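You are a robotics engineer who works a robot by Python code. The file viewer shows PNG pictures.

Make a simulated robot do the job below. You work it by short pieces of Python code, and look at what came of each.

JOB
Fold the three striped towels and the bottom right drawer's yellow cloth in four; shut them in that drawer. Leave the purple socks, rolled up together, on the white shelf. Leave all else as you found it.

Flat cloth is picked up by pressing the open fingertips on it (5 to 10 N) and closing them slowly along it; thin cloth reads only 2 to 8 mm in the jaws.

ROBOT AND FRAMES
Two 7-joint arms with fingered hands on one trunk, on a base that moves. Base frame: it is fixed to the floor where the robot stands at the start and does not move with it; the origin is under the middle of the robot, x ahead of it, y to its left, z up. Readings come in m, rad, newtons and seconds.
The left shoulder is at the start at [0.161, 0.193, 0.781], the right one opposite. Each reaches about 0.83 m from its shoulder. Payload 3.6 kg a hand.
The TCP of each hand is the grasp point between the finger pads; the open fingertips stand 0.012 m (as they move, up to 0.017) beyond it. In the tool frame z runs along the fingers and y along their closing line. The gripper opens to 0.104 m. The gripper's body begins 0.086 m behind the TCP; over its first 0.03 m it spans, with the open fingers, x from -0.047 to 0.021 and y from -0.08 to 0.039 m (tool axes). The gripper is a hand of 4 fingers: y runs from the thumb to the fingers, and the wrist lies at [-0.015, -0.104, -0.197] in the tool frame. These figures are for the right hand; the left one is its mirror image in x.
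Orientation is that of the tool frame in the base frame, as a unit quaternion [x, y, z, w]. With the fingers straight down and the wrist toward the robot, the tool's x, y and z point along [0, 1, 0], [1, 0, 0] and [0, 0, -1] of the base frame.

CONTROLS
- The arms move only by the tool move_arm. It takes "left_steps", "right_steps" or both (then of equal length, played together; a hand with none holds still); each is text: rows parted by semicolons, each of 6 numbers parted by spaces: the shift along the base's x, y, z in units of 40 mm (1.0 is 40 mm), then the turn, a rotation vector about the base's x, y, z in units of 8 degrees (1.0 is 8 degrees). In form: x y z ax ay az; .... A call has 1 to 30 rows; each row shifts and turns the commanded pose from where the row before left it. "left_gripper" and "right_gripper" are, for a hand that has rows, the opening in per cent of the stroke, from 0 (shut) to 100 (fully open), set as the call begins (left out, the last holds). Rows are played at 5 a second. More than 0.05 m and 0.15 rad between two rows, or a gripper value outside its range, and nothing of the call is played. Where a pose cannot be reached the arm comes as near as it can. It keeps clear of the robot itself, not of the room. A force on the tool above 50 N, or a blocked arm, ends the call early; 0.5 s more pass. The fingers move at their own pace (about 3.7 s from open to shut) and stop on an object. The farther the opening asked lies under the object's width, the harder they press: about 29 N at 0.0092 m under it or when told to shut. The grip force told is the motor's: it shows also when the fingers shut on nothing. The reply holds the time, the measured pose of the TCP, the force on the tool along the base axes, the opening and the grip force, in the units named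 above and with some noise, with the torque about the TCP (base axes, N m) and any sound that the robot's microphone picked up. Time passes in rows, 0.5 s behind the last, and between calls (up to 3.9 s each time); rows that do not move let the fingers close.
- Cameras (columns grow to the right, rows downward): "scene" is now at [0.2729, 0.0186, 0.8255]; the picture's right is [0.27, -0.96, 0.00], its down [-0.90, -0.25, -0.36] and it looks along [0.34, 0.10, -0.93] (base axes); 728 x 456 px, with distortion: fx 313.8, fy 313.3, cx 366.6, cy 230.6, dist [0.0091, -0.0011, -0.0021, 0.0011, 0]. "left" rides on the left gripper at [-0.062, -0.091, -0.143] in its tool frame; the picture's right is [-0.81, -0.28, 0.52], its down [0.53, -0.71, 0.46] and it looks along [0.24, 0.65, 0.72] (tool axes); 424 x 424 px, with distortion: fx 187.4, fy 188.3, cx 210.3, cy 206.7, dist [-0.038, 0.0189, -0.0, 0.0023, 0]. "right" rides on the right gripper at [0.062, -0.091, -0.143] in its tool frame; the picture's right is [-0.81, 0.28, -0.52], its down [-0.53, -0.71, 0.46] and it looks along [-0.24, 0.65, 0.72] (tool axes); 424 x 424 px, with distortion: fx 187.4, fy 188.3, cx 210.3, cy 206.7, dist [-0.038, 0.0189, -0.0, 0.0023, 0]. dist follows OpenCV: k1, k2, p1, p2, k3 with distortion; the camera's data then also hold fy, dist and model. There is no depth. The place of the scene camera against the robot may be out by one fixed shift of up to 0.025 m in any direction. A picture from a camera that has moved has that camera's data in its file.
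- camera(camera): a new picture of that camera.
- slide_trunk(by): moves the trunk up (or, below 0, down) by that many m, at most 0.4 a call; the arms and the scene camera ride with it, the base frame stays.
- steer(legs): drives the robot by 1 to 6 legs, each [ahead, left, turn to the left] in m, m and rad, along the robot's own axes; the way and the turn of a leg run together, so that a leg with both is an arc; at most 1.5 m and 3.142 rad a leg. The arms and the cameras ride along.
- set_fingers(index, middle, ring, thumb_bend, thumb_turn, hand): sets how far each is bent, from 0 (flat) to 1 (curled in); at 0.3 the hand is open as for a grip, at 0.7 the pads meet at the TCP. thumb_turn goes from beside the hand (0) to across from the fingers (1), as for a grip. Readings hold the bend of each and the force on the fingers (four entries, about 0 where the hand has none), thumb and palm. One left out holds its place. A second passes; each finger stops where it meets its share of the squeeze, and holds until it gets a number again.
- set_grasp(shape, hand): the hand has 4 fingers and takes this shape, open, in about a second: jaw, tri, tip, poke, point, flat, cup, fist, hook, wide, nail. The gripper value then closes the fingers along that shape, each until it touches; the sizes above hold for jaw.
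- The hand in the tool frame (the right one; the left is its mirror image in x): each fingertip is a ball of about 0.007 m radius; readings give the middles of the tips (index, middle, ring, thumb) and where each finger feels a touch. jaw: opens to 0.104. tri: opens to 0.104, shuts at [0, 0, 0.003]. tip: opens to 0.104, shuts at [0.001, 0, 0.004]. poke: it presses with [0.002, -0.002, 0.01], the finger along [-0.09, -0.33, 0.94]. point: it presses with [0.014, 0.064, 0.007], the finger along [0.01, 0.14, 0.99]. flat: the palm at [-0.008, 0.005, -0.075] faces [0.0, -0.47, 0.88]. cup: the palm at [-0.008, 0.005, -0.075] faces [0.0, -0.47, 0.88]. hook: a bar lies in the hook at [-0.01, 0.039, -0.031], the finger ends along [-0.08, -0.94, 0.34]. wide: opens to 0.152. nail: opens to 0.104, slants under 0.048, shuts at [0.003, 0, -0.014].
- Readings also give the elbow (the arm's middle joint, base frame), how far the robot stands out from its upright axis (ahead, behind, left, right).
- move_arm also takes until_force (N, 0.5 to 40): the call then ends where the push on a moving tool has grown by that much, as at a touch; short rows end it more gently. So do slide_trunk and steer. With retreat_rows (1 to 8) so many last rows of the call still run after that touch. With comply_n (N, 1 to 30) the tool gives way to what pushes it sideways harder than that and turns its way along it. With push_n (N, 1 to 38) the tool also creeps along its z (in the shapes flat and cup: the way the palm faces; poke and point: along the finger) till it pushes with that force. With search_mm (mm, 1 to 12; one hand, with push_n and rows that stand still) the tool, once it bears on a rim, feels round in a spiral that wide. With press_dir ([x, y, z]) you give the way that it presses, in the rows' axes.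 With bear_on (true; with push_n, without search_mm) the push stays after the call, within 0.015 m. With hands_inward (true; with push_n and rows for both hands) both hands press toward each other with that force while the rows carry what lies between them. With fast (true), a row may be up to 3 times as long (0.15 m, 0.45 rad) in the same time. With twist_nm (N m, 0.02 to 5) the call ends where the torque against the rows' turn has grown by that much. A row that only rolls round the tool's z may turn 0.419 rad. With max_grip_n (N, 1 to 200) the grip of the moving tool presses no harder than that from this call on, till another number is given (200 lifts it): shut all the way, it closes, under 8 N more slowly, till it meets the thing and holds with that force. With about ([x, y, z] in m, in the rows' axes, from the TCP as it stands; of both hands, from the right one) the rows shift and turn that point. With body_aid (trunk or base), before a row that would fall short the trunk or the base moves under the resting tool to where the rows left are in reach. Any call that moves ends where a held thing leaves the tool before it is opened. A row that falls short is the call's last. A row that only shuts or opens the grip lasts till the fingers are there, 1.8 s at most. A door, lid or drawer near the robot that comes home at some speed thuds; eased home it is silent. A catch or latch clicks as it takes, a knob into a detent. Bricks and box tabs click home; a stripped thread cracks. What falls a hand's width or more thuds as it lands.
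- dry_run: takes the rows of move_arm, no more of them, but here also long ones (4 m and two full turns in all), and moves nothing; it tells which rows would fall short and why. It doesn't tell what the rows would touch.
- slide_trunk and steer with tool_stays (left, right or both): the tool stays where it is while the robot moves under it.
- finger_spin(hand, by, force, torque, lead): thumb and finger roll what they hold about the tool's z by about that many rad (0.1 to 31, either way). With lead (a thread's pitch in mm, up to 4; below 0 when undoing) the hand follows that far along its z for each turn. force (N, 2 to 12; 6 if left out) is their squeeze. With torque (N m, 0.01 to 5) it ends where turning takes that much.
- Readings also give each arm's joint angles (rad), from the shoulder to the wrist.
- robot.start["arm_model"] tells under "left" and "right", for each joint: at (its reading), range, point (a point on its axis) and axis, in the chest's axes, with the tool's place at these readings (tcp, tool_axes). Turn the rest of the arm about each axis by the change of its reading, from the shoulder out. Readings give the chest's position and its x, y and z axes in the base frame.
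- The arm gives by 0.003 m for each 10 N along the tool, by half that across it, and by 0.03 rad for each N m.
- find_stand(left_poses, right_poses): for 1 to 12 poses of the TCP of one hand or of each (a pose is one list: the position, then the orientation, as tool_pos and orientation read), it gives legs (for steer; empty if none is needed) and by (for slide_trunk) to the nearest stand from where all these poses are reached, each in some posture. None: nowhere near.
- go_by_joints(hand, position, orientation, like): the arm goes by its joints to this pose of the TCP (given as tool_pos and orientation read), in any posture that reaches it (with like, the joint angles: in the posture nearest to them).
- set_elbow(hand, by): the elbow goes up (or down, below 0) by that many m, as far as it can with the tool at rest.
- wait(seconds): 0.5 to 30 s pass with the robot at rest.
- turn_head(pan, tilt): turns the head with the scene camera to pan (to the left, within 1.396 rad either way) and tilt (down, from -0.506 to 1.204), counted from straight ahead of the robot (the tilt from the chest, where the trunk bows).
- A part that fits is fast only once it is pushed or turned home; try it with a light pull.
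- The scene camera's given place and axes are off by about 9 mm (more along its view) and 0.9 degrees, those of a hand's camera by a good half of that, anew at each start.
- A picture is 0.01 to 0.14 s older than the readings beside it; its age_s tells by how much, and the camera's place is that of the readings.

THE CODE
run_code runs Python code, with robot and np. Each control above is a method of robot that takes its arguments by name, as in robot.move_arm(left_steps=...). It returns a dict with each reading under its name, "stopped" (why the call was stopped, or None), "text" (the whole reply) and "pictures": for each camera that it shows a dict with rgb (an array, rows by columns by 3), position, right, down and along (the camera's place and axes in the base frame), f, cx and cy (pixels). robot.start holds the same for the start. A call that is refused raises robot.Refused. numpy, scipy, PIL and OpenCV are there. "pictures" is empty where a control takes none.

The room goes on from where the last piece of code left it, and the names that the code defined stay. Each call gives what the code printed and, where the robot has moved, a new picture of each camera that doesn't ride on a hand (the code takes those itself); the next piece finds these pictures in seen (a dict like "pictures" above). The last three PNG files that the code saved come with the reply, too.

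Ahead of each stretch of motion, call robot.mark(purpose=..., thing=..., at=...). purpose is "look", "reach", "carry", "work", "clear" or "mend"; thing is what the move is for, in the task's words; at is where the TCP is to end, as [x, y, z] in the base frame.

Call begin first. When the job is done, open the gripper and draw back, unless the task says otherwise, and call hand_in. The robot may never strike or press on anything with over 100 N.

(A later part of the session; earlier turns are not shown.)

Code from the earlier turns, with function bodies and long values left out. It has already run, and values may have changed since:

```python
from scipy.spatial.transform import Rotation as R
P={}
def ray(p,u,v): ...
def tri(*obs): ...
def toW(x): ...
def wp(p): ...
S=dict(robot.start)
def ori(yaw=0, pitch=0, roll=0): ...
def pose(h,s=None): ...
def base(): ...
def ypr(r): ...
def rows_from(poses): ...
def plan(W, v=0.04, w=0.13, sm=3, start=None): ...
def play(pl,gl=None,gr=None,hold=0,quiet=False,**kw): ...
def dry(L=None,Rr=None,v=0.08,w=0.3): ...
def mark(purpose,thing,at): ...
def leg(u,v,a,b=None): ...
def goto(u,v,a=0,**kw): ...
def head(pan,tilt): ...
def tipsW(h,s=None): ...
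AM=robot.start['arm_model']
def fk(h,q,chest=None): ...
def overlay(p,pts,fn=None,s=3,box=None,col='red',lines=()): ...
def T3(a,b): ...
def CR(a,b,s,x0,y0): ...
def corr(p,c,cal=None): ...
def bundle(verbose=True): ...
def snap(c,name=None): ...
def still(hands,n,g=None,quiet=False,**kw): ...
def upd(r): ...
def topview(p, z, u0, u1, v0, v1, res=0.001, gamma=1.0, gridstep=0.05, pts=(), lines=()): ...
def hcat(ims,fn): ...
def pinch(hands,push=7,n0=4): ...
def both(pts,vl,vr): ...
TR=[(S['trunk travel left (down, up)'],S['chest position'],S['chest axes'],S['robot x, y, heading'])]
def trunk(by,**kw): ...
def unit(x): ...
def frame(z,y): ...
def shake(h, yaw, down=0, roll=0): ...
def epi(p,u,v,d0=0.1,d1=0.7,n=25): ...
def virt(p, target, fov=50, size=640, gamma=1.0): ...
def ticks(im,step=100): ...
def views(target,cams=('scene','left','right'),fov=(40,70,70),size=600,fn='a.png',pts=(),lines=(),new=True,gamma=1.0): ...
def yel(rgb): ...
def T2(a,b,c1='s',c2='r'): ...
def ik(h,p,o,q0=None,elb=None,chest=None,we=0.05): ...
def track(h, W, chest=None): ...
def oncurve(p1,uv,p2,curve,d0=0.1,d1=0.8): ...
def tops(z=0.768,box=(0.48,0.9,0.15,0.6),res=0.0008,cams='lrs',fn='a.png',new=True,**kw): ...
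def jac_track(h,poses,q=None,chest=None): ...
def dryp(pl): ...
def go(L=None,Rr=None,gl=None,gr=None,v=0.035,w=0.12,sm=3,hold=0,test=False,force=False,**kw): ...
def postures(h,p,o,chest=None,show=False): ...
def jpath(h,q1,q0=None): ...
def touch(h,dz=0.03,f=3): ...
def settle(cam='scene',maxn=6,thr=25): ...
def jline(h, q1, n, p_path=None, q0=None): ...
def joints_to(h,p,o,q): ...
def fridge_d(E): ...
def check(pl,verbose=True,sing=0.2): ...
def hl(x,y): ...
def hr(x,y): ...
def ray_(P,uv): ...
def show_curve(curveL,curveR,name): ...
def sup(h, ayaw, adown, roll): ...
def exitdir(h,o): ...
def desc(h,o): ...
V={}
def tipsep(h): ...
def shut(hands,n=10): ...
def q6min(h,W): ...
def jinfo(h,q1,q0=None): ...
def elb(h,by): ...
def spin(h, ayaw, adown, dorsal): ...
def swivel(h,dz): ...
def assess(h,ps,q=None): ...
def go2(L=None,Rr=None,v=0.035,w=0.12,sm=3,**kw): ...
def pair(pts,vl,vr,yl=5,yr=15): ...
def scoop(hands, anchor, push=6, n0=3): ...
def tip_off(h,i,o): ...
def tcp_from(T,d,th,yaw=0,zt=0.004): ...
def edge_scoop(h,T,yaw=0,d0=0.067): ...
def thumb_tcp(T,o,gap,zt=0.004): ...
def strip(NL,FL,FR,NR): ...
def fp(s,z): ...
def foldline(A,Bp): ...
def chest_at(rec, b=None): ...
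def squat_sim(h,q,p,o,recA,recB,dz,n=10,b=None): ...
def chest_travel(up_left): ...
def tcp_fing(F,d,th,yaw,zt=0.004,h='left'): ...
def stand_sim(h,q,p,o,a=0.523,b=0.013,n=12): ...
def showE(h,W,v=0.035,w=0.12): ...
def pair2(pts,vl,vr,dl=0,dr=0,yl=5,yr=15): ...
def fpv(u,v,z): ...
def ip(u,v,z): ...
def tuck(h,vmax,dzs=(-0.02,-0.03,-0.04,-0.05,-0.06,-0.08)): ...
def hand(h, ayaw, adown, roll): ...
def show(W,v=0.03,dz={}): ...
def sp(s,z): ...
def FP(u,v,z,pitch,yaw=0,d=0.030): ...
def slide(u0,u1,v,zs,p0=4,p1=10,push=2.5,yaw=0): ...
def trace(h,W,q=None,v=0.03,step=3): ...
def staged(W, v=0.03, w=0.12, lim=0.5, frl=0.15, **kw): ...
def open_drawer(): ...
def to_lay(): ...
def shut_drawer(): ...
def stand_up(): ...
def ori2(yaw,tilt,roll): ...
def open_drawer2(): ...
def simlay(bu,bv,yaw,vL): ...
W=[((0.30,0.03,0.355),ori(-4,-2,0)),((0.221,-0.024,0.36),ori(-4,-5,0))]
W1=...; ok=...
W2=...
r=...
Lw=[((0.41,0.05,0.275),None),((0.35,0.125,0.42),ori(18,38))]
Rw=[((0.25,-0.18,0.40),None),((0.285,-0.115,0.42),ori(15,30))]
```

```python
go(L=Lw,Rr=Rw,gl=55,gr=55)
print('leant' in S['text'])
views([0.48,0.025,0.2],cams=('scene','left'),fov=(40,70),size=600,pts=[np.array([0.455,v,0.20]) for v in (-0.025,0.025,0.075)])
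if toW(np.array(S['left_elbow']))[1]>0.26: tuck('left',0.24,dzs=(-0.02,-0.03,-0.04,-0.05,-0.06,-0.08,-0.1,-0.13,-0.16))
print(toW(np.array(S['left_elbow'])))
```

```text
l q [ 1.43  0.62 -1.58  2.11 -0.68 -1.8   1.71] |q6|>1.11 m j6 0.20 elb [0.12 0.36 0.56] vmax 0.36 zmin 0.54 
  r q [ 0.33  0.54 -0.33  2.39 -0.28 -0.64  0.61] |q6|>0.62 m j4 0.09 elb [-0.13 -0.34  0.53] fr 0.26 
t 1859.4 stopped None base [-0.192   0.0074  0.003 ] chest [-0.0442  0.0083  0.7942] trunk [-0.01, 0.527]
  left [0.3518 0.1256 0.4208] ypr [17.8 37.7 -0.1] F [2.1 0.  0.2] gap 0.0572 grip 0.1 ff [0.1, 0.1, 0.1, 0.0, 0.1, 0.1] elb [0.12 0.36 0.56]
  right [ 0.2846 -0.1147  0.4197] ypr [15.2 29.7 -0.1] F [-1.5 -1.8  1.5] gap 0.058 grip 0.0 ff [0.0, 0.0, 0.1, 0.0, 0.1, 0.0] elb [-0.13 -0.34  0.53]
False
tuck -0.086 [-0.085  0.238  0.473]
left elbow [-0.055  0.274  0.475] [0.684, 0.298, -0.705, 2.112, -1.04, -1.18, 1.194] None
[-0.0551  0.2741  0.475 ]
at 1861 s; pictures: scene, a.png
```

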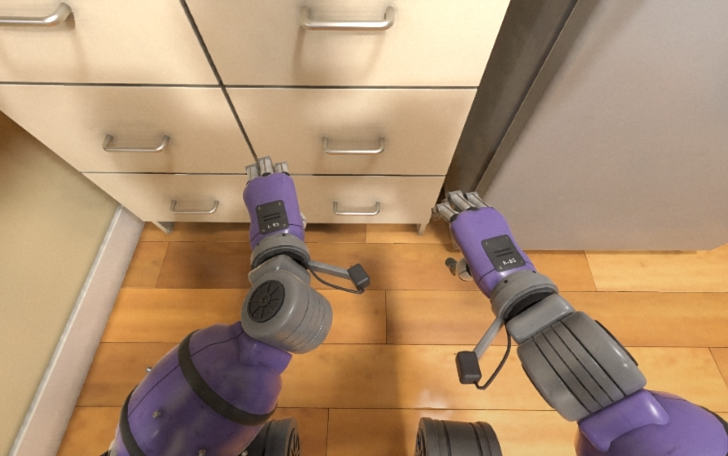

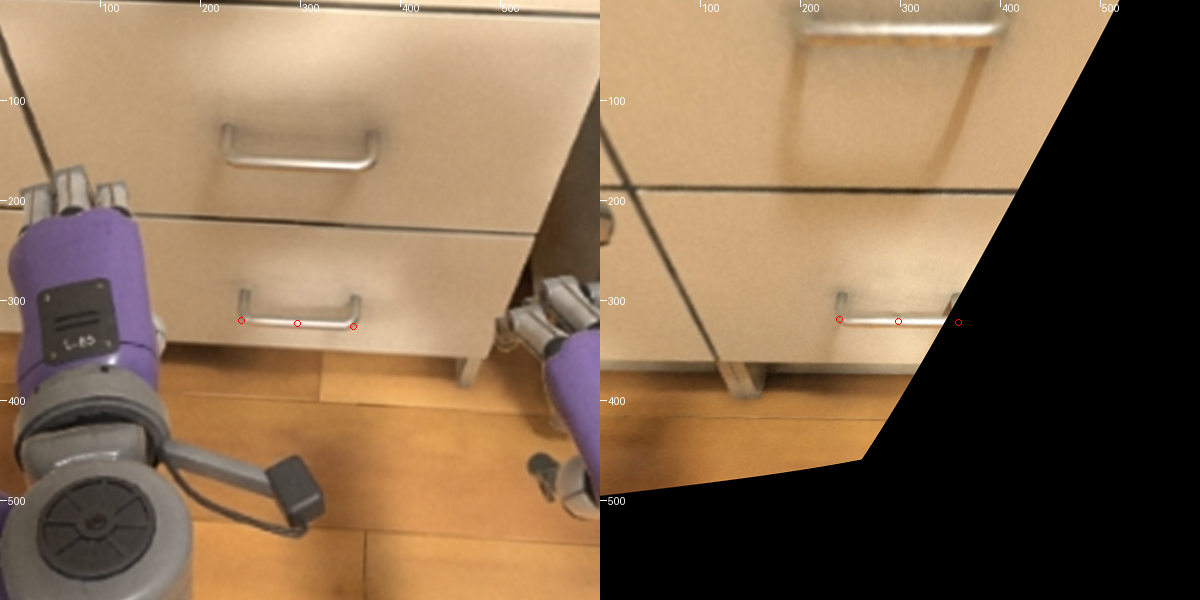

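```python
mark('reach','purple socks',(0.55,0.10,0.95))
r=trunk(0.15); print('leant' in S['text'])
if toW(np.array(S['left_elbow']))[1]>0.295: tuck('left',0.26)
if toW(np.array(S['left_elbow']))[1]<0.30:
    r=trunk(0.36); print('leant' in S['text'])
head(0.0,0.85)
tops(0.762,box=(0.46,1.0,-0.22,0.25),res=0.0007,cams='s',fn='b.png')
```

```text
t 1863.5 stopped None base [-0.1919  0.0074  0.003 ] chest [-0.0862  0.008   0.9397] trunk [-0.16, 0.377]
  left [0.3519 0.125  0.5699] ypr [17.8 38.  -0.2] F [1.7 0.6 0.3] gap 0.0572 grip 0.1 ff [0.1, 0.0, 0.0, 0.0, 0.0, 0.0] elb [-0.13  0.14  0.62]
  right [ 0.2853 -0.1145  0.5693] ypr [15.3 30.2  0.2] F [-1.8 -1.8  1.2] gap 0.058 grip 0.0 ff [0.0, 0.0, 0.0, 0.0, 0.0, 0.1] elb [-0.15 -0.3   0.65]
[0.59, 0.3, 0.26, 0.37] [0.7377, 0.1062, -0.6667]
False
t 1868.5 stopped None base [-0.192   0.0074  0.003 ] chest [-0.1941  0.0074  1.3021] trunk [-0.52, 0.017]
  left [0.3514 0.1254 0.9283] ypr [17.9 37.8  0. ] F [2.1 0.4 0.3] gap 0.0572 grip 0.1 ff [0.1, 0.1, 0.0, 0.1, 0.1, 0.1] elb [-0.08  0.25  1.  ]
  right [ 0.2848 -0.1147  0.9281] ypr [15.2 30.   0.1] F [-2.  -1.8  1.5] gap 0.058 grip 0.1 ff [0.0, 0.0, 0.1, 0.0, 0.0, 0.0] elb [-0.16 -0.28  1.  ]
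[0.59, 0.26, 0.31, 0.36] [0.9718, 0.14, -0.1899]
False
at 1870 s; pictures: scene, b.png
```

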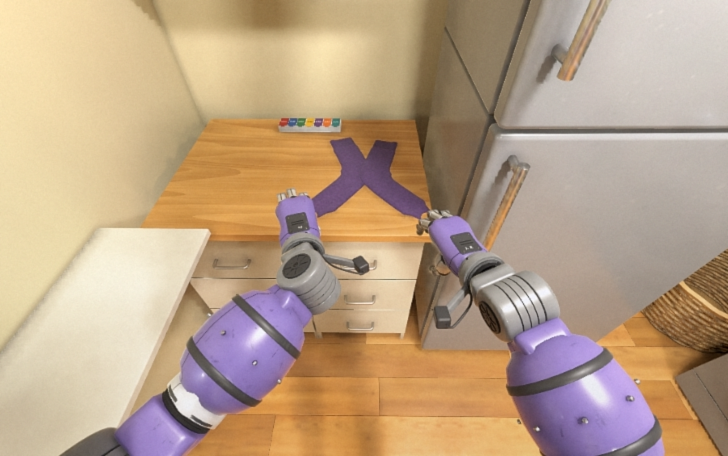

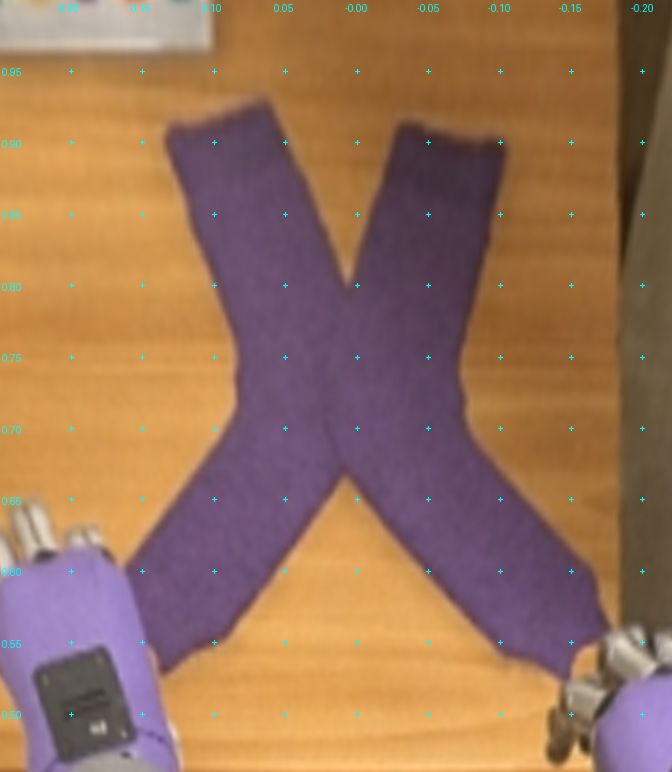

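```python
def chest_sim(ul,b):
    recs=sorted([TR[2],TR[4],TR[6],TR[0]],key=lambda r:r[0][1]); xs=[r[0][1] for r in recs]
    i=min(len(xs)-2,max(0,np.searchsorted(xs,ul)-1)); f=(ul-xs[i])/(xs[i+1]-xs[i])
    (c0,C0),(c1,C1)=chest_at(recs[i],b),chest_at(recs[i+1],b); r0,r1=R.from_matrix(C0),R.from_matrix(C1)
    return c0+(c1-c0)*f,(R.from_rotvec(f*(r1*r0.inv()).as_rotvec())*r0).as_matrix()
print([(r[0],np.round(chest_at(r,(0,0,0))[0],3).tolist()) for r in TR[:8]+TR[-6:]])
print(fk('left',S['left_joint angles'])[2][1], fk('right',S['right_joint angles'])[2][1], base())
for q in ([-0.3,0.25,0,0.9,0,-0.5,0],[-0.5,0.3,0,1.2,0,-0.7,0],[-0.7,0.3,-0.0,1.6,0,-0.7,0],[-0.4,0.35,0.5,1.5,0,-0.8,0]):
    p,o,pts=fk('right',q); b=base(); print(q,'tcp',np.round(p-[b[0],b[1],0],2),ypr(o),'elb',np.round(pts[3]-[b[0],b[1],0],2),'wr',np.round(pts[5]-[b[0],b[1],0],2))
print(S['right_joint angles'],AM['right']['range'])
```

```text
[([-0.013, 0.523], [0.144, 0.001, 0.796]), ([-0.413, 0.123], [0.047, 0.001, 1.189]), ([-0.528, 0.008], [-0.013, 0.001, 1.309]), ([-0.506, 0.03], [0.014, -0.004, 1.289]), ([-0.435, 0.101], [0.049, -0.004, 1.212]), ([-0.526, 0.01], [-0.003, -0.004, 1.308]), ([-0.396, 0.14], [0.052, -0.001, 1.173]), ([-0.014, 0.523], [0.149, 0.001, 0.797]), ([-0.521, 0.016], [-0.002, -0.006, 1.303]), ([-0.39, 0.146], [0.056, 0.001, 1.166]), ([-0.26, 0.276], [0.075, 0.001, 1.044]), ([-0.01, 0.526], [0.145, 0.001, 0.794]), ([-0.16, 0.377], [0.106, 0.0, 0.94]), ([-0.52, 0.017], [-0.002, -0.0, 1.302])]
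[-0.1755  0.2001  1.2983] [-0.1732 -0.1851  1.2983] [-0.192   0.0074  0.003 ]
[-0.3, 0.25, 0, 0.9, 0, -0.5, 0] tcp [-0.06 -0.36  0.53] [  7.2 -43.  -12.6] elb [-0.1  -0.27  1.02] wr [-0.01 -0.32  0.75]
[-0.5, 0.3, 0, 1.2, 0, -0.7, 0] tcp [-0.1  -0.37  0.58] [ 11.5 -49.2 -13.2] elb [-0.15 -0.29  1.05] wr [-0.03 -0.32  0.79]
[-0.7, 0.3, -0.0, 1.6, 0, -0.7, 0] tcp [-0.06 -0.33  0.63] [ 13.9 -37.8 -10.7] elb [-0.19 -0.29  1.09] wr [-0.03 -0.29  0.85]
[-0.4, 0.35, 0.5, 1.5, 0, -0.8, 0] tcp [ 0.09 -0.56  0.71] [-15.3 -21.2 -31.1] elb [-0.12 -0.31  1.04] wr [ 0.09 -0.46  0.91]
[0.14, 0.346, -0.279, 1.991, 0.122, -0.667, 0.218] [[-1.15192, 2.96706], [-0.40143, 2.56563], [-2.56563, 2.56563], [0.03491, 2.51327], [-2.86234, 2.86234], [-2.00713, 2.00713], [-3.00197, 3.00197]]
at 1870 s; pictures: none, as the robot has not moved
```

```python
def simpath(h,W,b,ul,q0=None,start=None,v=0.03,pr=3):
    ch=chest_sim(ul,b); q=np.array(S[h+'_joint angles']) if q0 is None else q0
    p,o,_=fk(h,q,ch); ps=plan({h:W},v,0.12,1,start={h:(p,o)})[h]
    T=jac_track(h,ps[1:],q,ch); Q=np.array([t[0] for t in T]); rg=np.array(AM[h]['range']); mg=np.minimum(Q-rg[:,0],rg[:,1]-Q).min(0)
    E=np.array([t[2][3] for t in T])
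    print(h,'err %.3f'%max(t[1] for t in T),'|q6| %.2f..%.2f'%(np.abs(Q[:,5]).min(),np.abs(Q[:,5]).max()),'m j%d %.2f'%(mg.argmin()+1,mg.min()),'q',np.round(Q[-1],2),'elb',E[-1].round(2),'vmax %.2f zmin %.2f fr %.2f'%(E[:,1].max(),E[:,2].min(),min(fridge_d(E),fridge_d(np.array([t[2][5] for t in T])))))
    return Q[-1]
for b_,ul in [((0.17,0.085,0),0.017),((0.17,0.085,0),0.08),((0.17,0.085,0),0.14),((0.13,0.03,0),0.14)]:
    print(b_,ul)
    q=simpath('left',[((0.63,0.06,0.90),ori(-50,5,0)),((0.58,-0.10,0.85),ori(-115,-3,0)),((0.567,-0.137,0.80),ori(-150,0,0)),((0.567,-0.137,0.772),ori(-150,0,0))],b_,ul)
    q=simpath('left',[((0.60,-0.10,0.86),ori(-145,0,0)),((0.70,-0.03,1.0),ori(-110,5,0)),((0.76,0.03,1.16),ori(-60,15,0)),((0.80,0.08,1.19),ori(-8,35,0))],b_,ul,q)
    q=simpath('left',[((0.90,0.10,1.17),ori(-8,45,0)),((0.82,0.09,1.05),ori(-8,35,0)),((0.70,0.10,0.93),ori(-12,28,0)),((0.58,0.135,0.79),ori(-20,22,0))],b_,ul,q)
```

```text
(0.17, 0.085, 0) 0.017
left err 0.095 |q6| 0.87..1.15 m j2 0.10 q [ 1.2  -0.3  -1.8   0.44  1.93 -1.03 -1.8 ] elb [0.42 0.16 1.13] vmax 0.40 zmin 1.01 fr 0.21
left err 0.069 |q6| 0.07..1.30 m j5 0.00 q [ 2.29  0.3  -2.55  1.64  2.86  0.63 -0.39] elb [0.46 0.35 1.43] vmax 0.35 zmin 1.14 fr 0.22
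left err 0.092 |q6| 0.60..0.88 m j5 0.00 q [ 0.33  0.52 -0.94  1.69  2.68  0.6  -2.04] elb [0.24 0.41 1.02] vmax 0.43 zmin 1.00 fr 0.38
(0.17, 0.085, 0) 0.08
left err 0.054 |q6| 1.05..1.39 m j2 0.09 q [ 1.49 -0.32 -1.81  0.56  2.04 -1.17 -1.81] elb [0.47 0.15 1.08] vmax 0.40 zmin 0.92 fr 0.17
left err 0.000 |q6| 0.31..1.40 m j2 0.05 q [ 2.48  0.42 -2.02  1.82  0.63 -1.03  1.74] elb [0.49 0.38 1.37] vmax 0.39 zmin 1.11 fr 0.18
left err 0.000 |q6| 0.85..1.28 m j3 0.13 q [ 1.67  0.52 -2.44  2.05 -0.38 -1.28  2.18] elb [0.49 0.41 1.13] vmax 0.41 zmin 1.13 fr 0.36
(0.17, 0.085, 0) 0.14
left err 0.015 |q6| 1.07..1.56 m j2 0.01 q [ 1.59 -0.39 -1.41  0.56  1.69 -1.43 -1.72] elb [0.49 0.13 1.05] vmax 0.39 zmin 0.86 fr 0.13
left err 0.000 |q6| 1.07..1.53 m j2 0.08 q [ 2.16  0.45 -1.26  1.81  0.57 -1.39  1.17] elb [0.53 0.39 1.2 ] vmax 0.40 zmin 1.05 fr 0.15
left err 0.000 |q6| 1.04..1.35 m j4 0.22 q [ 1.35  0.83 -1.77  2.29 -0.34 -1.2   1.56] elb [0.41 0.49 1.01] vmax 0.49 zmin 1.01 fr 0.36
(0.13, 0.03, 0) 0.14
left err 0.000 |q6| 1.07..1.63 m j2 0.05 q [ 1.56 -0.35 -1.15  0.49  1.45 -1.59 -1.87] elb [0.45 0.09 1.04] vmax 0.37 zmin 0.86 fr 0.13
left err 0.000 |q6| 1.25..1.72 m j2 0.13 q [ 1.85  0.41 -0.84  1.72  0.44 -1.38  0.78] elb [0.49 0.33 1.12] vmax 0.34 zmin 1.04 fr 0.15
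left err 0.000 |q6| 0.87..1.26 m j4 0.29 q [ 0.83  0.93 -1.05  2.21 -0.17 -0.87  1.14] elb [0.28 0.46 0.97] vmax 0.46 zmin 0.97 fr 0.36
at 1870 s; pictures: none, as the robot has not moved
```

```python
for b_,ul,yw in [((0.17,0.075,0),0.15,-137),((0.15,0.04,0),0.15,-137),((0.15,0.0,0),0.12,-140),((0.12,0.04,-0.3),0.12,-145),((0.14,0.06,-0.2),0.14,-140)]:
    print(b_,ul,yw)
    q=simpath('left',[((0.63,0.04,0.92),ori(-50,5,0)),((0.58,-0.10,0.85),ori(-110,-3,0)),((0.567,-0.137,0.80),ori(yw,0,0)),((0.567,-0.137,0.772),ori(yw,0,0))],b_,ul)
    q=simpath('left',[((0.60,-0.10,0.86),ori(yw+5,0,0)),((0.70,-0.03,1.0),ori(-105,5,0)),((0.76,0.03,1.16),ori(-60,15,0)),((0.80,0.08,1.19),ori(-8,35,0))],b_,ul,q)
    q=simpath('left',[((0.90,0.10,1.17),ori(-8,45,0)),((0.82,0.09,1.05),ori(-8,35,0)),((0.70,0.10,0.93),ori(-12,28,0)),((0.58,0.135,0.79),ori(-20,22,0))],b_,ul,q)
```

```text
(0.17, 0.075, 0) 0.15 -137
left err 0.000 |q6| 1.08..1.59 m j2 0.12 q [ 1.41 -0.28 -1.08  0.89  1.29 -1.5  -1.42] elb [0.48 0.15 0.98] vmax 0.37 zmin 0.85 fr 0.15
left err 0.000 |q6| 1.47..1.66 m j2 0.16 q [ 1.79  0.23 -0.73  1.82  0.29 -1.6   0.73] elb [0.54 0.32 1.09] vmax 0.33 zmin 0.99 fr 0.17
left err 0.000 |q6| 1.05..1.47 m j4 0.18 q [ 0.72  0.8  -1.03  2.33 -0.27 -1.05  1.05] elb [0.31 0.47 0.93] vmax 0.47 zmin 0.92 fr 0.36
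(0.15, 0.04, 0) 0.15 -137
left err 0.000 |q6| 1.08..1.56 m j2 0.21 q [ 1.43 -0.19 -1.08  0.94  1.35 -1.52 -1.45] elb [0.47 0.15 0.98] vmax 0.35 zmin 0.85 fr 0.15
left err 0.000 |q6| 1.39..1.67 m j2 0.25 q [ 1.81  0.34 -0.73  1.79  0.38 -1.5   0.71] elb [0.52 0.32 1.09] vmax 0.33 zmin 0.99 fr 0.17
left err 0.000 |q6| 0.93..1.38 m j4 0.21 q [ 0.7   0.89 -0.94  2.3  -0.18 -0.93  1.04] elb [0.28 0.46 0.95] vmax 0.46 zmin 0.94 fr 0.36
(0.15, 0.0, 0) 0.12 -140
left err 0.000 |q6| 1.06..1.53 m j2 0.32 q [ 1.38 -0.08 -1.17  0.97  1.43 -1.49 -1.55] elb [0.47 0.14 1.  ] vmax 0.35 zmin 0.88 fr 0.15
left err 0.000 |q6| 1.26..1.62 m j2 0.36 q [ 1.71  0.51 -0.77  1.86  0.44 -1.39  0.76] elb [0.49 0.32 1.11] vmax 0.33 zmin 1.01 fr 0.16
left err 0.000 |q6| 0.74..1.27 m j4 0.28 q [ 0.6   0.99 -0.91  2.2  -0.24 -0.74  1.15] elb [0.26 0.44 1.  ] vmax 0.44 zmin 0.99 fr 0.36
(0.12, 0.04, -0.3) 0.12 -145
left err 0.000 |q6| 1.07..1.54 m j4 0.32 q [ 1.37  0.14 -1.03  1.01  1.45 -1.51 -1.56] elb [0.49 0.14 1.  ] vmax 0.38 zmin 0.88 fr 0.14
left err 0.000 |q6| 1.31..1.62 m j6 0.38 q [ 1.63  0.78 -0.65  1.94  0.43 -1.47  0.8 ] elb [0.52 0.33 1.11] vmax 0.35 zmin 1.01 fr 0.15
left err 0.000 |q6| 0.89..1.34 m j4 0.21 q [ 0.39  1.15 -0.79  2.26 -0.44 -0.89  1.51] elb [0.33 0.46 1.04] vmax 0.46 zmin 1.03 fr 0.36
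(0.14, 0.06, -0.2) 0.14 -140
left err 0.000 |q6| 1.08..1.54 m j4 0.30 q [ 1.4  -0.01 -1.02  1.02  1.37 -1.5  -1.43] elb [0.49 0.16 0.98] vmax 0.36 zmin 0.86 fr 0.15
left err 0.000 |q6| 1.42..1.64 m j6 0.37 q [ 1.74  0.55 -0.68  1.9   0.37 -1.56  0.76] elb [0.54 0.32 1.1 ] vmax 0.34 zmin 0.99 fr 0.16
left err 0.000 |q6| 0.98..1.44 m j4 0.16 q [ 0.55  1.01 -0.86  2.33 -0.33 -0.98  1.27] elb [0.32 0.48 0.98] vmax 0.48 zmin 0.97 fr 0.36
at 1870 s; pictures: none, as the robot has not moved
```

```python
b=base()
Rw=[((b[0]+0.27,b[1]-0.30,0.82),ori(10,15,0)),((b[0]+0.04,b[1]-0.36,0.72),ori(5,-8,0))]
Lw=[((0.33,0.06,1.0),ori(-15,20,0)),((0.285,-0.02,1.05),ori(-55,6,0))]
pl=show({'left':Lw,'right':Rw}); print(dryp(pl))
qL=assess('left',pl['left'])['q']; qR=assess('right',pl['right'])['q']
b2=(0.16,0.07,0); sh=np.array([b2[0]-b[0],b2[1]-b[1],0])
for h,q,W in (('left',qL,Lw),('right',qR,Rw)):
    for ul in (0.06,0.10,0.147):
        T=jac_track(h,[(np.array(W[-1][0])+sh-[0,0,ul-0.017],W[-1][1])],q,chest_sim(ul,b2)); q=T[0][0]
    print(h,q.round(2),T[0][1].round(3),T[0][2][3].round(2),T[0][2][5].round(2))
    if h=='left': qq=q
q=simpath('left',[((0.58,-0.10,0.85),ori(-110,-3,0)),((0.567,-0.137,0.80),ori(-138,0,0)),((0.567,-0.137,0.772),ori(-138,0,0))],b2,0.147,qq)
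```

```text
left {'vmax': 0.32, 'fr': 0.38, 'q6': 1.06, 'err': 0.0, 'q': [1.06, 0.4, -0.85, 1.79, 0.94, -1.28, 0.04], 'e': [0.06, 0.3, 1.12]}
right {'vmax': -0.29, 'fr': 0.29, 'q6': 0.15, 'err': 0.0, 'q': [-0.96, 0.68, 0.07, 1.81, 0.32, -0.15, 0.29], 'e': [-0.38, -0.38, 1.17]}
dist 0.249 0.641
True
left [ 1.27  0.41 -0.77  2.03  0.86 -1.42  0.14] 0.0 [0.45 0.37 0.96] [0.58 0.15 1.11]
right [-0.79  0.63  0.11  1.81  0.29 -0.03  0.27] 0.0 [-0.   -0.31  1.06] [ 0.13 -0.31  0.8 ]
left err 0.000 |q6| 1.38..1.50 m j2 0.12 q [ 1.47 -0.28 -1.16  0.82  1.4  -1.46 -1.47] elb [0.48 0.15 1.  ] vmax 0.36 zmin 0.96 fr 0.15
at 1870 s; pictures: scene
```

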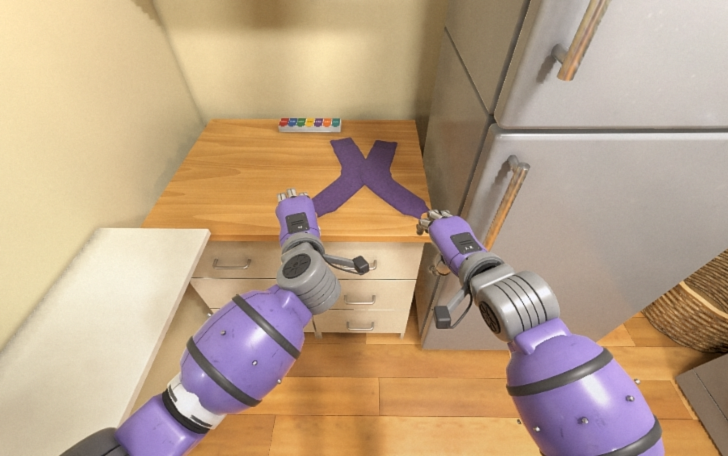

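```python
Rw=[((b[0]+0.27,b[1]-0.30,0.79),ori(10,2,0)),((b[0]+0.02,b[1]-0.36,0.64),ori(5,-34,0))]
pl=show({'left':Lw,'right':Rw})
qR=assess('right',pl['right'])['q']; q=qR
for ul in (0.06,0.10,0.147):
    T=jac_track('right',[(np.array(Rw[-1][0])+sh-[0,0,ul-0.017],Rw[-1][1])],q,chest_sim(ul,b2)); q=T[0][0]
print(q.round(2),T[0][2][3].round(2))
if abs(q[5])>0.2 and go(L=Lw,Rr=Rw,test=True):
    mark('reach','purple sock, toe',(0.567,-0.137,0.80))
    go(L=Lw,Rr=Rw,gl=35,v=0.035)
    goto(0.16,0.07,0.0); print('leant' in S['text'],S['stopped'])
    head(0.0,0.95)
    tops(0.762,box=(0.46,1.0,-0.25,0.25),res=0.0007,cams='sl',fn='b.png')
```

```text
left {'vmax': 0.32, 'fr': 0.38, 'q6': 1.06, 'err': 0.0, 'q': [1.06, 0.4, -0.85, 1.79, 0.94, -1.28, 0.04], 'e': [0.06, 0.3, 1.12]}
right {'vmax': -0.29, 'fr': 0.29, 'q6': 0.59, 'err': 0.0, 'q': [-0.53, 0.74, -0.25, 1.53, 0.55, -0.62, 0.19], 'e': [-0.31, -0.39, 1.1]}
dist 0.249 0.698
[-0.38  0.72 -0.18  1.59  0.49 -0.55  0.2 ] [ 0.07 -0.33  0.98]
  l q [ 1.06  0.4  -0.85  1.79  0.94 -1.28  0.04] |q6|>1.06 m j4 0.57 elb [0.06 0.3  1.12] vmax 0.32 zmin 1.01 
  r q [-0.53  0.74 -0.25  1.53  0.55 -0.62  0.19] |q6|>0.59 m j4 0.43 elb [-0.31 -0.39  1.1 ] fr 0.29 
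test True True
  l q [ 1.06  0.4  -0.85  1.79  0.94 -1.28  0.04] |q6|>1.06 m j4 0.57 elb [0.06 0.3  1.12] vmax 0.32 zmin 1.01 
  r q [-0.53  0.74 -0.25  1.53  0.55 -0.62  0.19] |q6|>0.59 m j4 0.43 elb [-0.31 -0.39  1.1 ] fr 0.29 
t 1874.2 stopped None base [-0.192   0.0074  0.003 ] chest [-0.1935  0.0075  1.3016] trunk [-0.52, 0.017]
  left [ 0.2859 -0.0201  1.0508] ypr [-55.1   6.    0.2] F [ 0.6  0.5 -0.9] gap 0.0369 grip 0.0 ff [0.2, 0.0, 0.0, 0.1, 0.0, 0.0] elb [0.06 0.3  1.12]
  right [-0.1717 -0.3528  0.6405] ypr [  5.2 -34.3  -0.1] F [-0.2 -1.1 -2.8] gap 0.058 grip 0.0 ff [0.1, 0.0, 0.0, 0.0, 0.1, 0.0] elb [-0.31 -0.39  1.1 ]
t 1876.9 stopped None base [0.1604 0.0684 0.004 ] chest [0.1616 0.0705 1.3016] trunk [-0.519, 0.017]
  left [0.6408 0.0402 1.0506] ypr [-55.2   6.1   0.2] F [ 0.5  0.6 -1. ] gap 0.0369 grip 0.0 ff [0.1, 0.1, 0.0, 0.0, 0.1, 0.0] elb [0.42 0.36 1.12]
  right [ 0.1807 -0.2899  0.6406] ypr [  5.  -34.3  -0.1] F [-0.2 -1.2 -2.9] gap 0.058 grip 0.0 ff [0.1, 0.1, 0.0, 0.0, 0.0, 0.1] elb [ 0.05 -0.33  1.1 ]
False None
at 1878 s; pictures: scene, b.png
```

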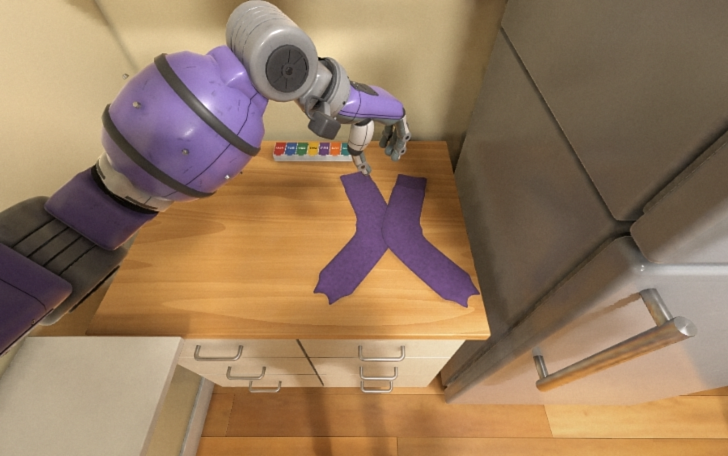

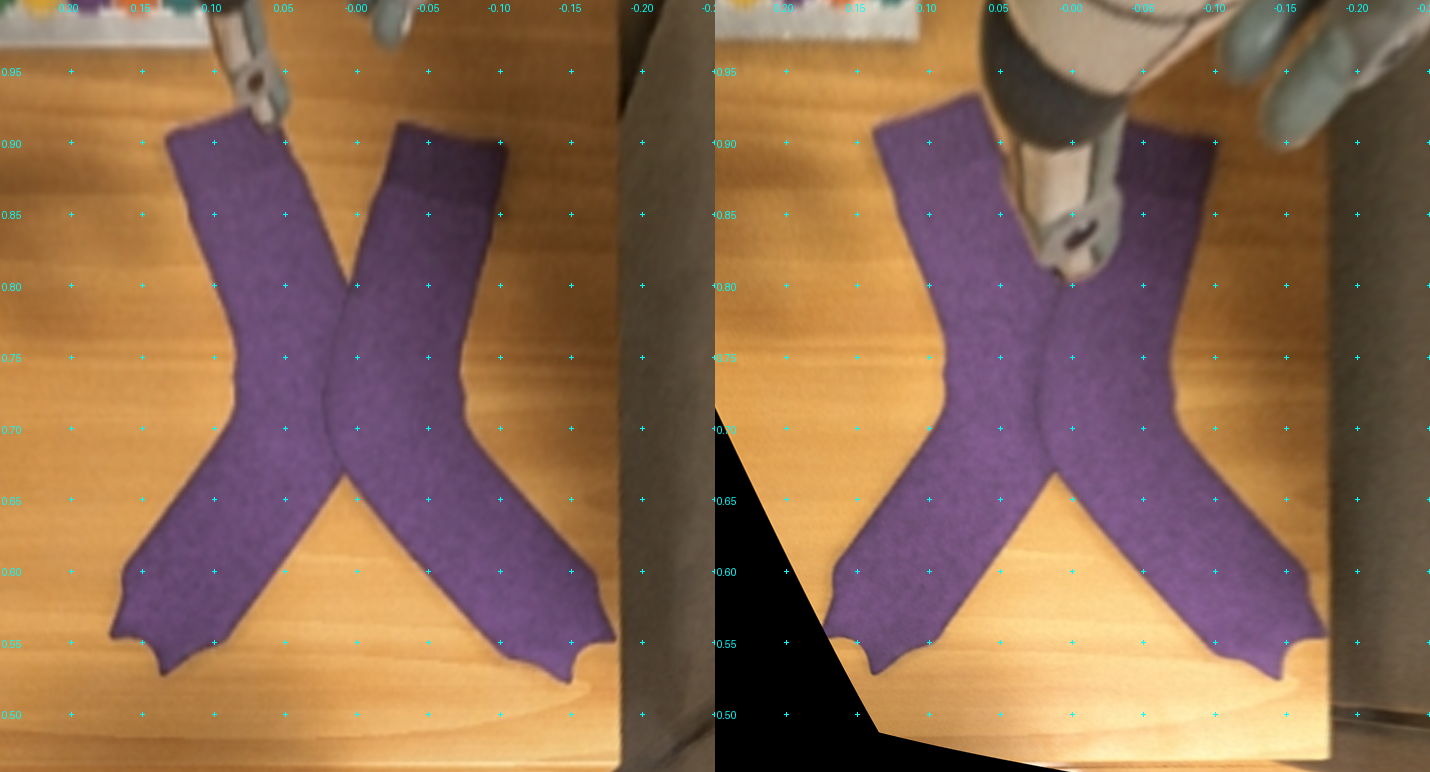

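```python
TB=np.array([0.5745,-0.1295]); oB=ori(-138,0,0)
trunk(-0.13); print('leant' in S['text'])
W=[((0.59,-0.085,0.86),ori(-110,-3,0)),((TB[0],TB[1],0.80),oB)]
if go(L=W,test=True):
    go(L=W,gl=55,v=0.02); print('leant' in S['text'],tipsW('left').round(3).tolist())
    views((TB[0],TB[1],0.77),cams=('scene','left'),fov=(34,80),size=640,pts=[np.r_[t[:2],0.762] for t in tipsW('left')])
```

```text
t 1880.1 stopped None base [0.1608 0.0685 0.004 ] chest [0.218  0.0705 1.1656] trunk [-0.389, 0.147]
  left [0.6411 0.04   0.9219] ypr [-55.1   6.1   0.1] F [ 0.4  0.5 -0.9] gap 0.0369 grip 0.1 ff [0.0, 0.1, 0.1, 0.1, 0.0, 0.0] elb [0.45 0.36 0.95]
  right [ 0.181  -0.2898  0.5114] ypr [  4.8 -34.4  -0.1] F [ 0.2 -1.  -2.9] gap 0.058 grip 0.0 ff [0.0, 0.0, 0.0, 0.0, 0.0, 0.0] elb [ 0.07 -0.33  0.99]
[0.54, 0.26, 0.36, 0.47] [0.8657, 0.1196, -0.486]
False
  l q [ 1.49 -0.25 -1.11  0.91  1.39 -1.52 -1.41] |q6|>1.42 m j2 0.15 elb [0.49 0.16 1.  ] vmax 0.36 zmin 0.95 
test True True
  l q [ 1.49 -0.25 -1.11  0.91  1.39 -1.52 -1.41] |q6|>1.42 m j2 0.15 elb [0.49 0.16 1.  ] vmax 0.36 zmin 0.95 
t 1883.5 stopped None base [0.1608 0.0685 0.004 ] chest [0.2179 0.0704 1.1654] trunk [-0.389, 0.147]
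  left [ 0.5739 -0.1294  0.7993] ypr [-138.3    0.     0.3] F [ 0.6  0.7 -0.6] gap 0.0554 grip 0.0 ff [0.0, 0.0, 0.0, 0.0, 0.1, 0.0] elb [0.51 0.17 1.02]
False [[0.543, -0.148, 0.795], [0.553, -0.162, 0.796], [0.566, -0.175, 0.8], [0.602, -0.106, 0.796]]
at 1883 s; pictures: scene, a.png
```

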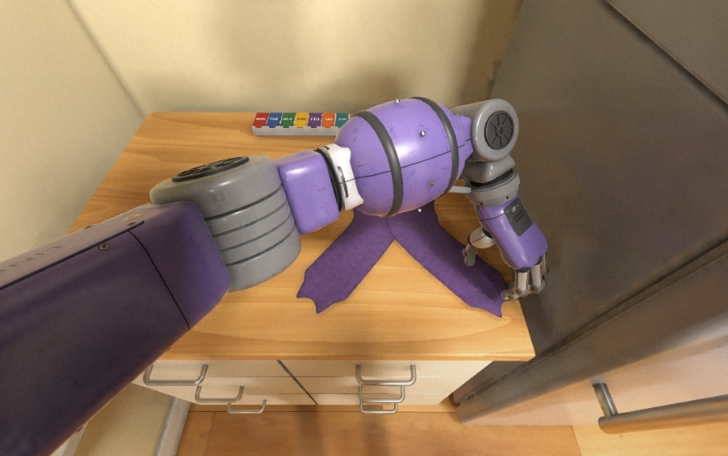

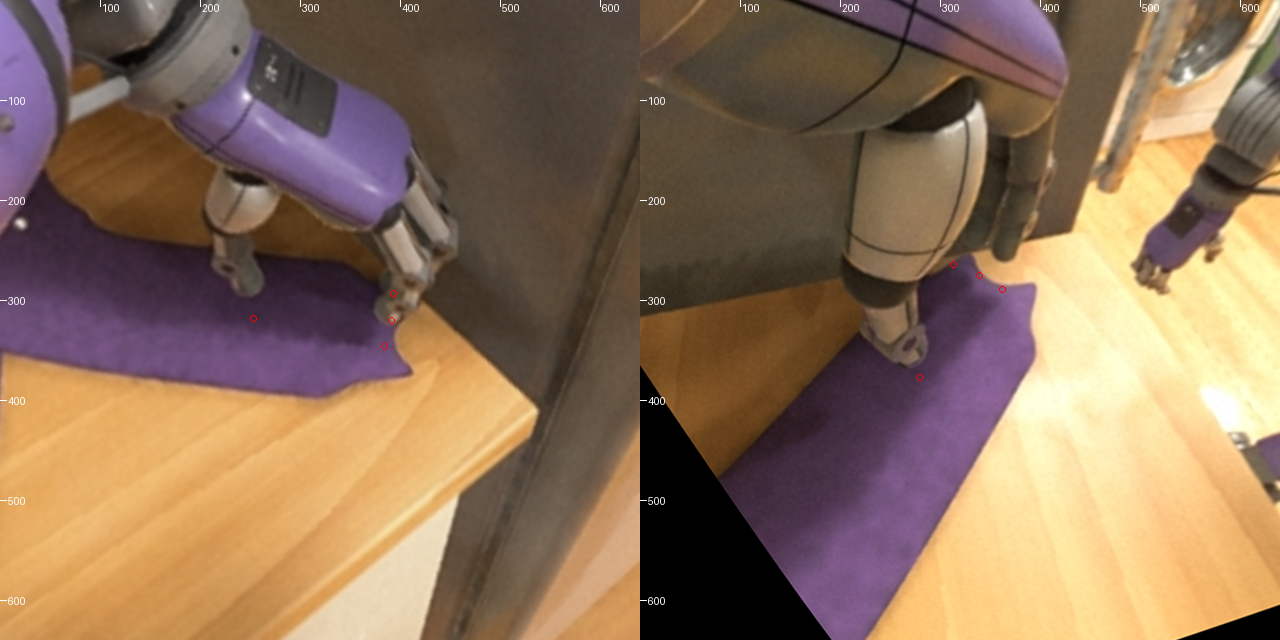

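```python
d42=np.array([np.cos(np.radians(42)),np.sin(np.radians(42))]); Tp=TB+0.005*d42
play(plan({'left':[((Tp[0],Tp[1],0.785),oB),((Tp[0],Tp[1],0.762),oB)]},0.004,0.1,1),until_force=2,quiet=True)
print(tipsW('left').round(3).tolist())
mark('work','purple sock: pinch its toe',(0.598,-0.108,0.772))
scoop(['left'],{'left':'thumb'})
views((0.59,-0.115,0.775),cams=('scene','left'),fov=(30,70),size=640,gamma=0.7)
```

```text
[[0.548, -0.145, 0.769], [0.56, -0.158, 0.77], [0.571, -0.172, 0.774], [0.606, -0.103, 0.769]]
t 1886.9 stopped None base [0.1608 0.0685 0.004 ] chest [0.2175 0.0708 1.1662] trunk [-0.39, 0.146]
  left [ 0.5785 -0.1268  0.7728] ypr [-137.7    0.     0.3] F [0.3 1.6 5.5] gap 0.0559 grip 0.1 ff [0.0, 0.0, 0.1, 0.0, 0.0, 0.0] elb [0.5  0.17 1.03]
t 1890.2 stopped None base [0.1608 0.0685 0.004 ] chest [0.2173 0.0708 1.1662] trunk [-0.39, 0.146]
  left [ 0.5987 -0.1086  0.7735] ypr [-137.8   -0.2   -0.1] F [0.2 1.6 8. ] gap 0.0 grip 28.9 ff [0.0, 0.0, 0.0, 0.0, 0.0, 0.0] elb [0.51 0.17 1.03]
  tipsep left [0.0168 0.0139 0.0107]
[[0.59, -0.109, 0.768], [0.603, -0.118, 0.77], [0.617, -0.129, 0.773], [0.606, -0.101, 0.77]]
at 1890 s; pictures: scene, a.png
```

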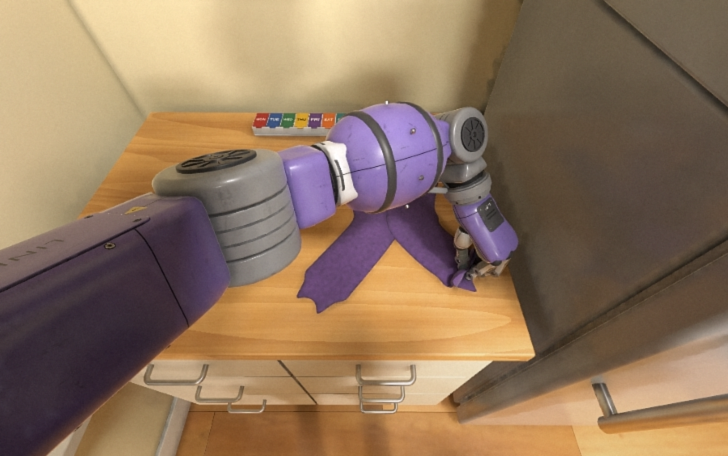

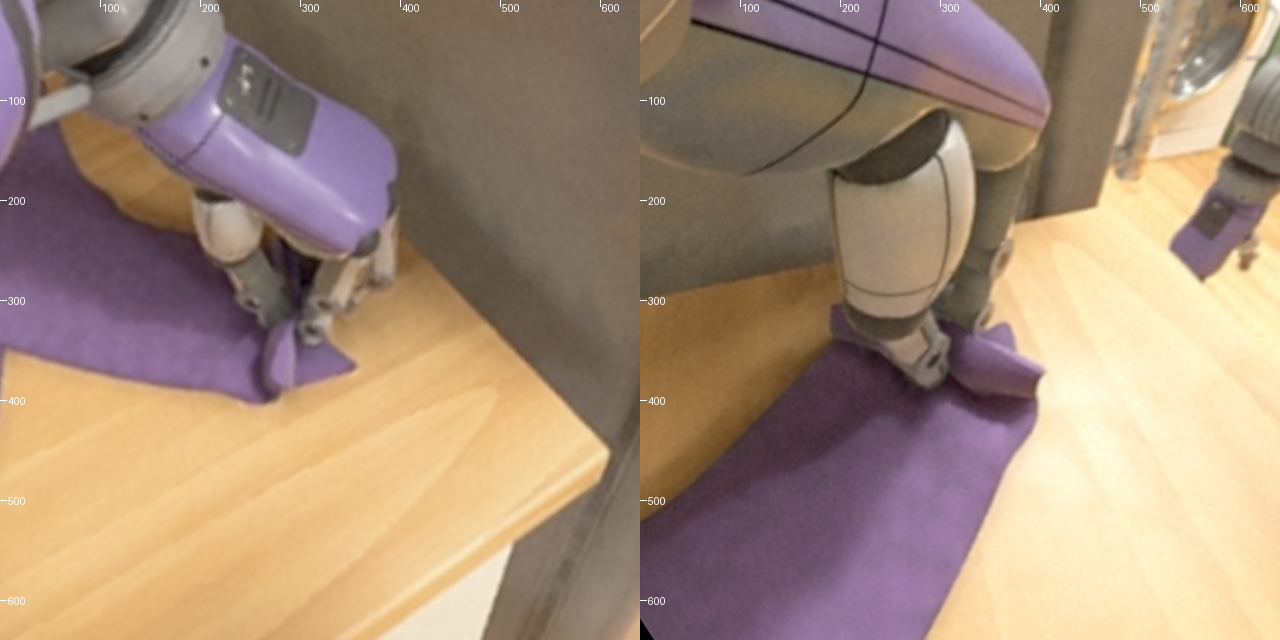

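```python
mark('carry','purple sock onto its mate',(0.60,0.11,0.785))
W=[((0.612,-0.097,0.815),ori(-138,0,0)),((0.675,-0.06,0.92),ori(-125,0,0)),((0.72,-0.05,1.03),ori(-100,3,0)),((0.745,-0.035,1.125),ori(-70,10,0)),((0.78,0.03,1.15),ori(-35,25,0)),((0.83,0.075,1.145),ori(-10,36,0))]
if go(L=W,test=True):
    go(L=W,v=[0.01,0.02,0.022,0.022,0.015,0.012],w=0.08); print('leant' in S['text'],tipsep('left'))
    head(0.0,0.62)
    settle(maxn=4,thr=150)
    views((0.84,0.08,0.93),cams=('scene','left'),fov=(60,80),size=760,gamma=0.7)
```

```text
l q [ 2.18  0.49 -1.43  1.74  0.53 -1.17  1.24] |q6|>0.92 m j2 0.20 elb [0.52 0.39 1.19] vmax 0.39 zmin 1.04 
test True True
  l q [ 2.17  0.49 -1.41  1.74  0.52 -1.18  1.23] |q6|>0.93 m j2 0.19 elb [0.52 0.39 1.19] vmax 0.39 zmin 1.03 
t 1899.1 stopped None base [0.1608 0.0685 0.004 ] chest [0.2178 0.0704 1.1662] trunk [-0.39, 0.146]
  left [0.8307 0.0758 1.141 ] ypr [-9.9 36.1 -0. ] F [ 1.8  0.1 -0.6] gap 0.0 grip 28.7 ff [0.0, 0.1, 0.1, 0.0, 0.0, 0.0] elb [0.51 0.39 1.23]
False [0.0142 0.0099 0.0078]
moving px 0
at 1902 s; pictures: scene, a.png
```

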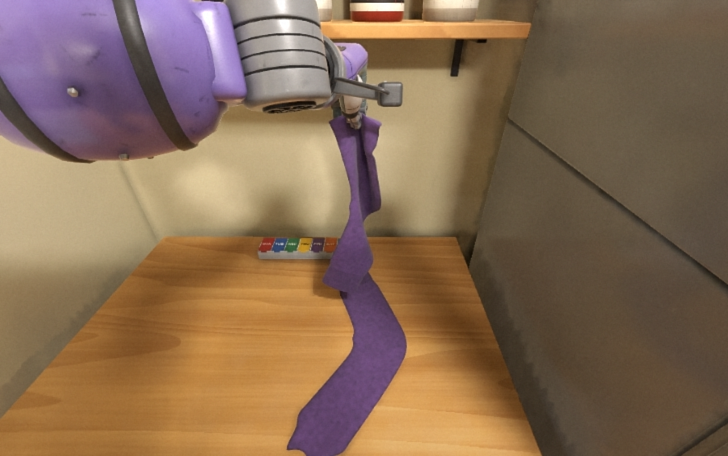

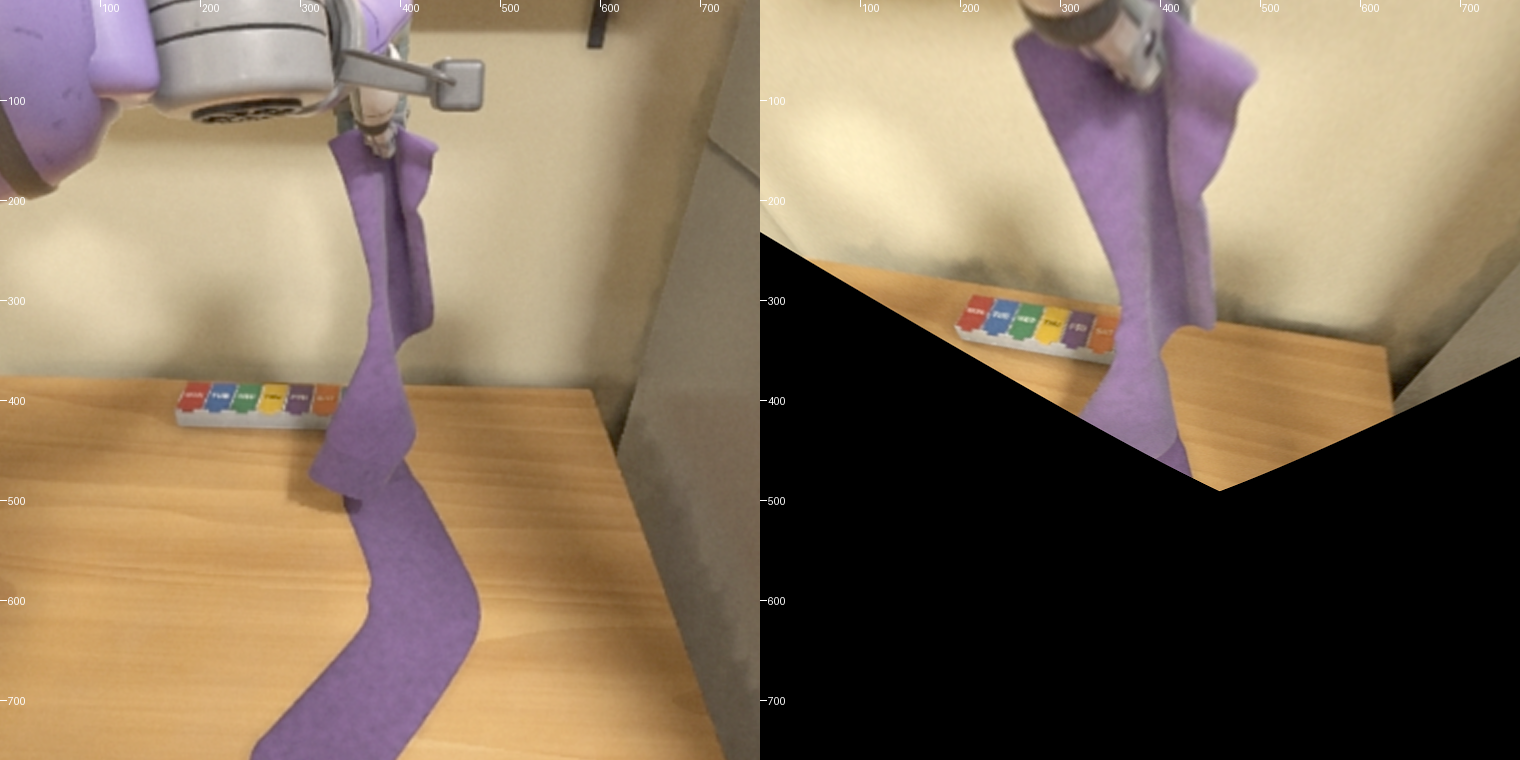

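```python
print('heel',tri((V['s'],432,325),(V['l'],455,328)),'bend',tri((V['s'],415,435),(V['l'],418,440)))
views((0.85,0.09,0.83),cams=('scene',),fov=(22,),size=760,gamma=0.6,new=False)
tops(0.764,box=(0.50,1.0,-0.1,0.25),res=0.0008,cams='s',fn='b.png',new=False)
for px in [(528,27),(528,37),(400,30),(400,40)]:
    o,d=ray(P['s'],*px); print(px,(o+d*(0.94-o[0])/d[0]).round(3))
```

```text
heel (array([0.8588, 0.0352, 0.9757]), [0.0003, 0.0003]) bend (array([0.8235, 0.0466, 0.8809]), [0.0006, 0.0006])
(528, 27) [ 0.94  -0.183  1.245]
(528, 37) [ 0.94  -0.187  1.233]
(400, 30) [0.94  0.01  1.242]
(400, 40) [0.94  0.009 1.229]
at 1902 s; pictures: a.png, b.png
```

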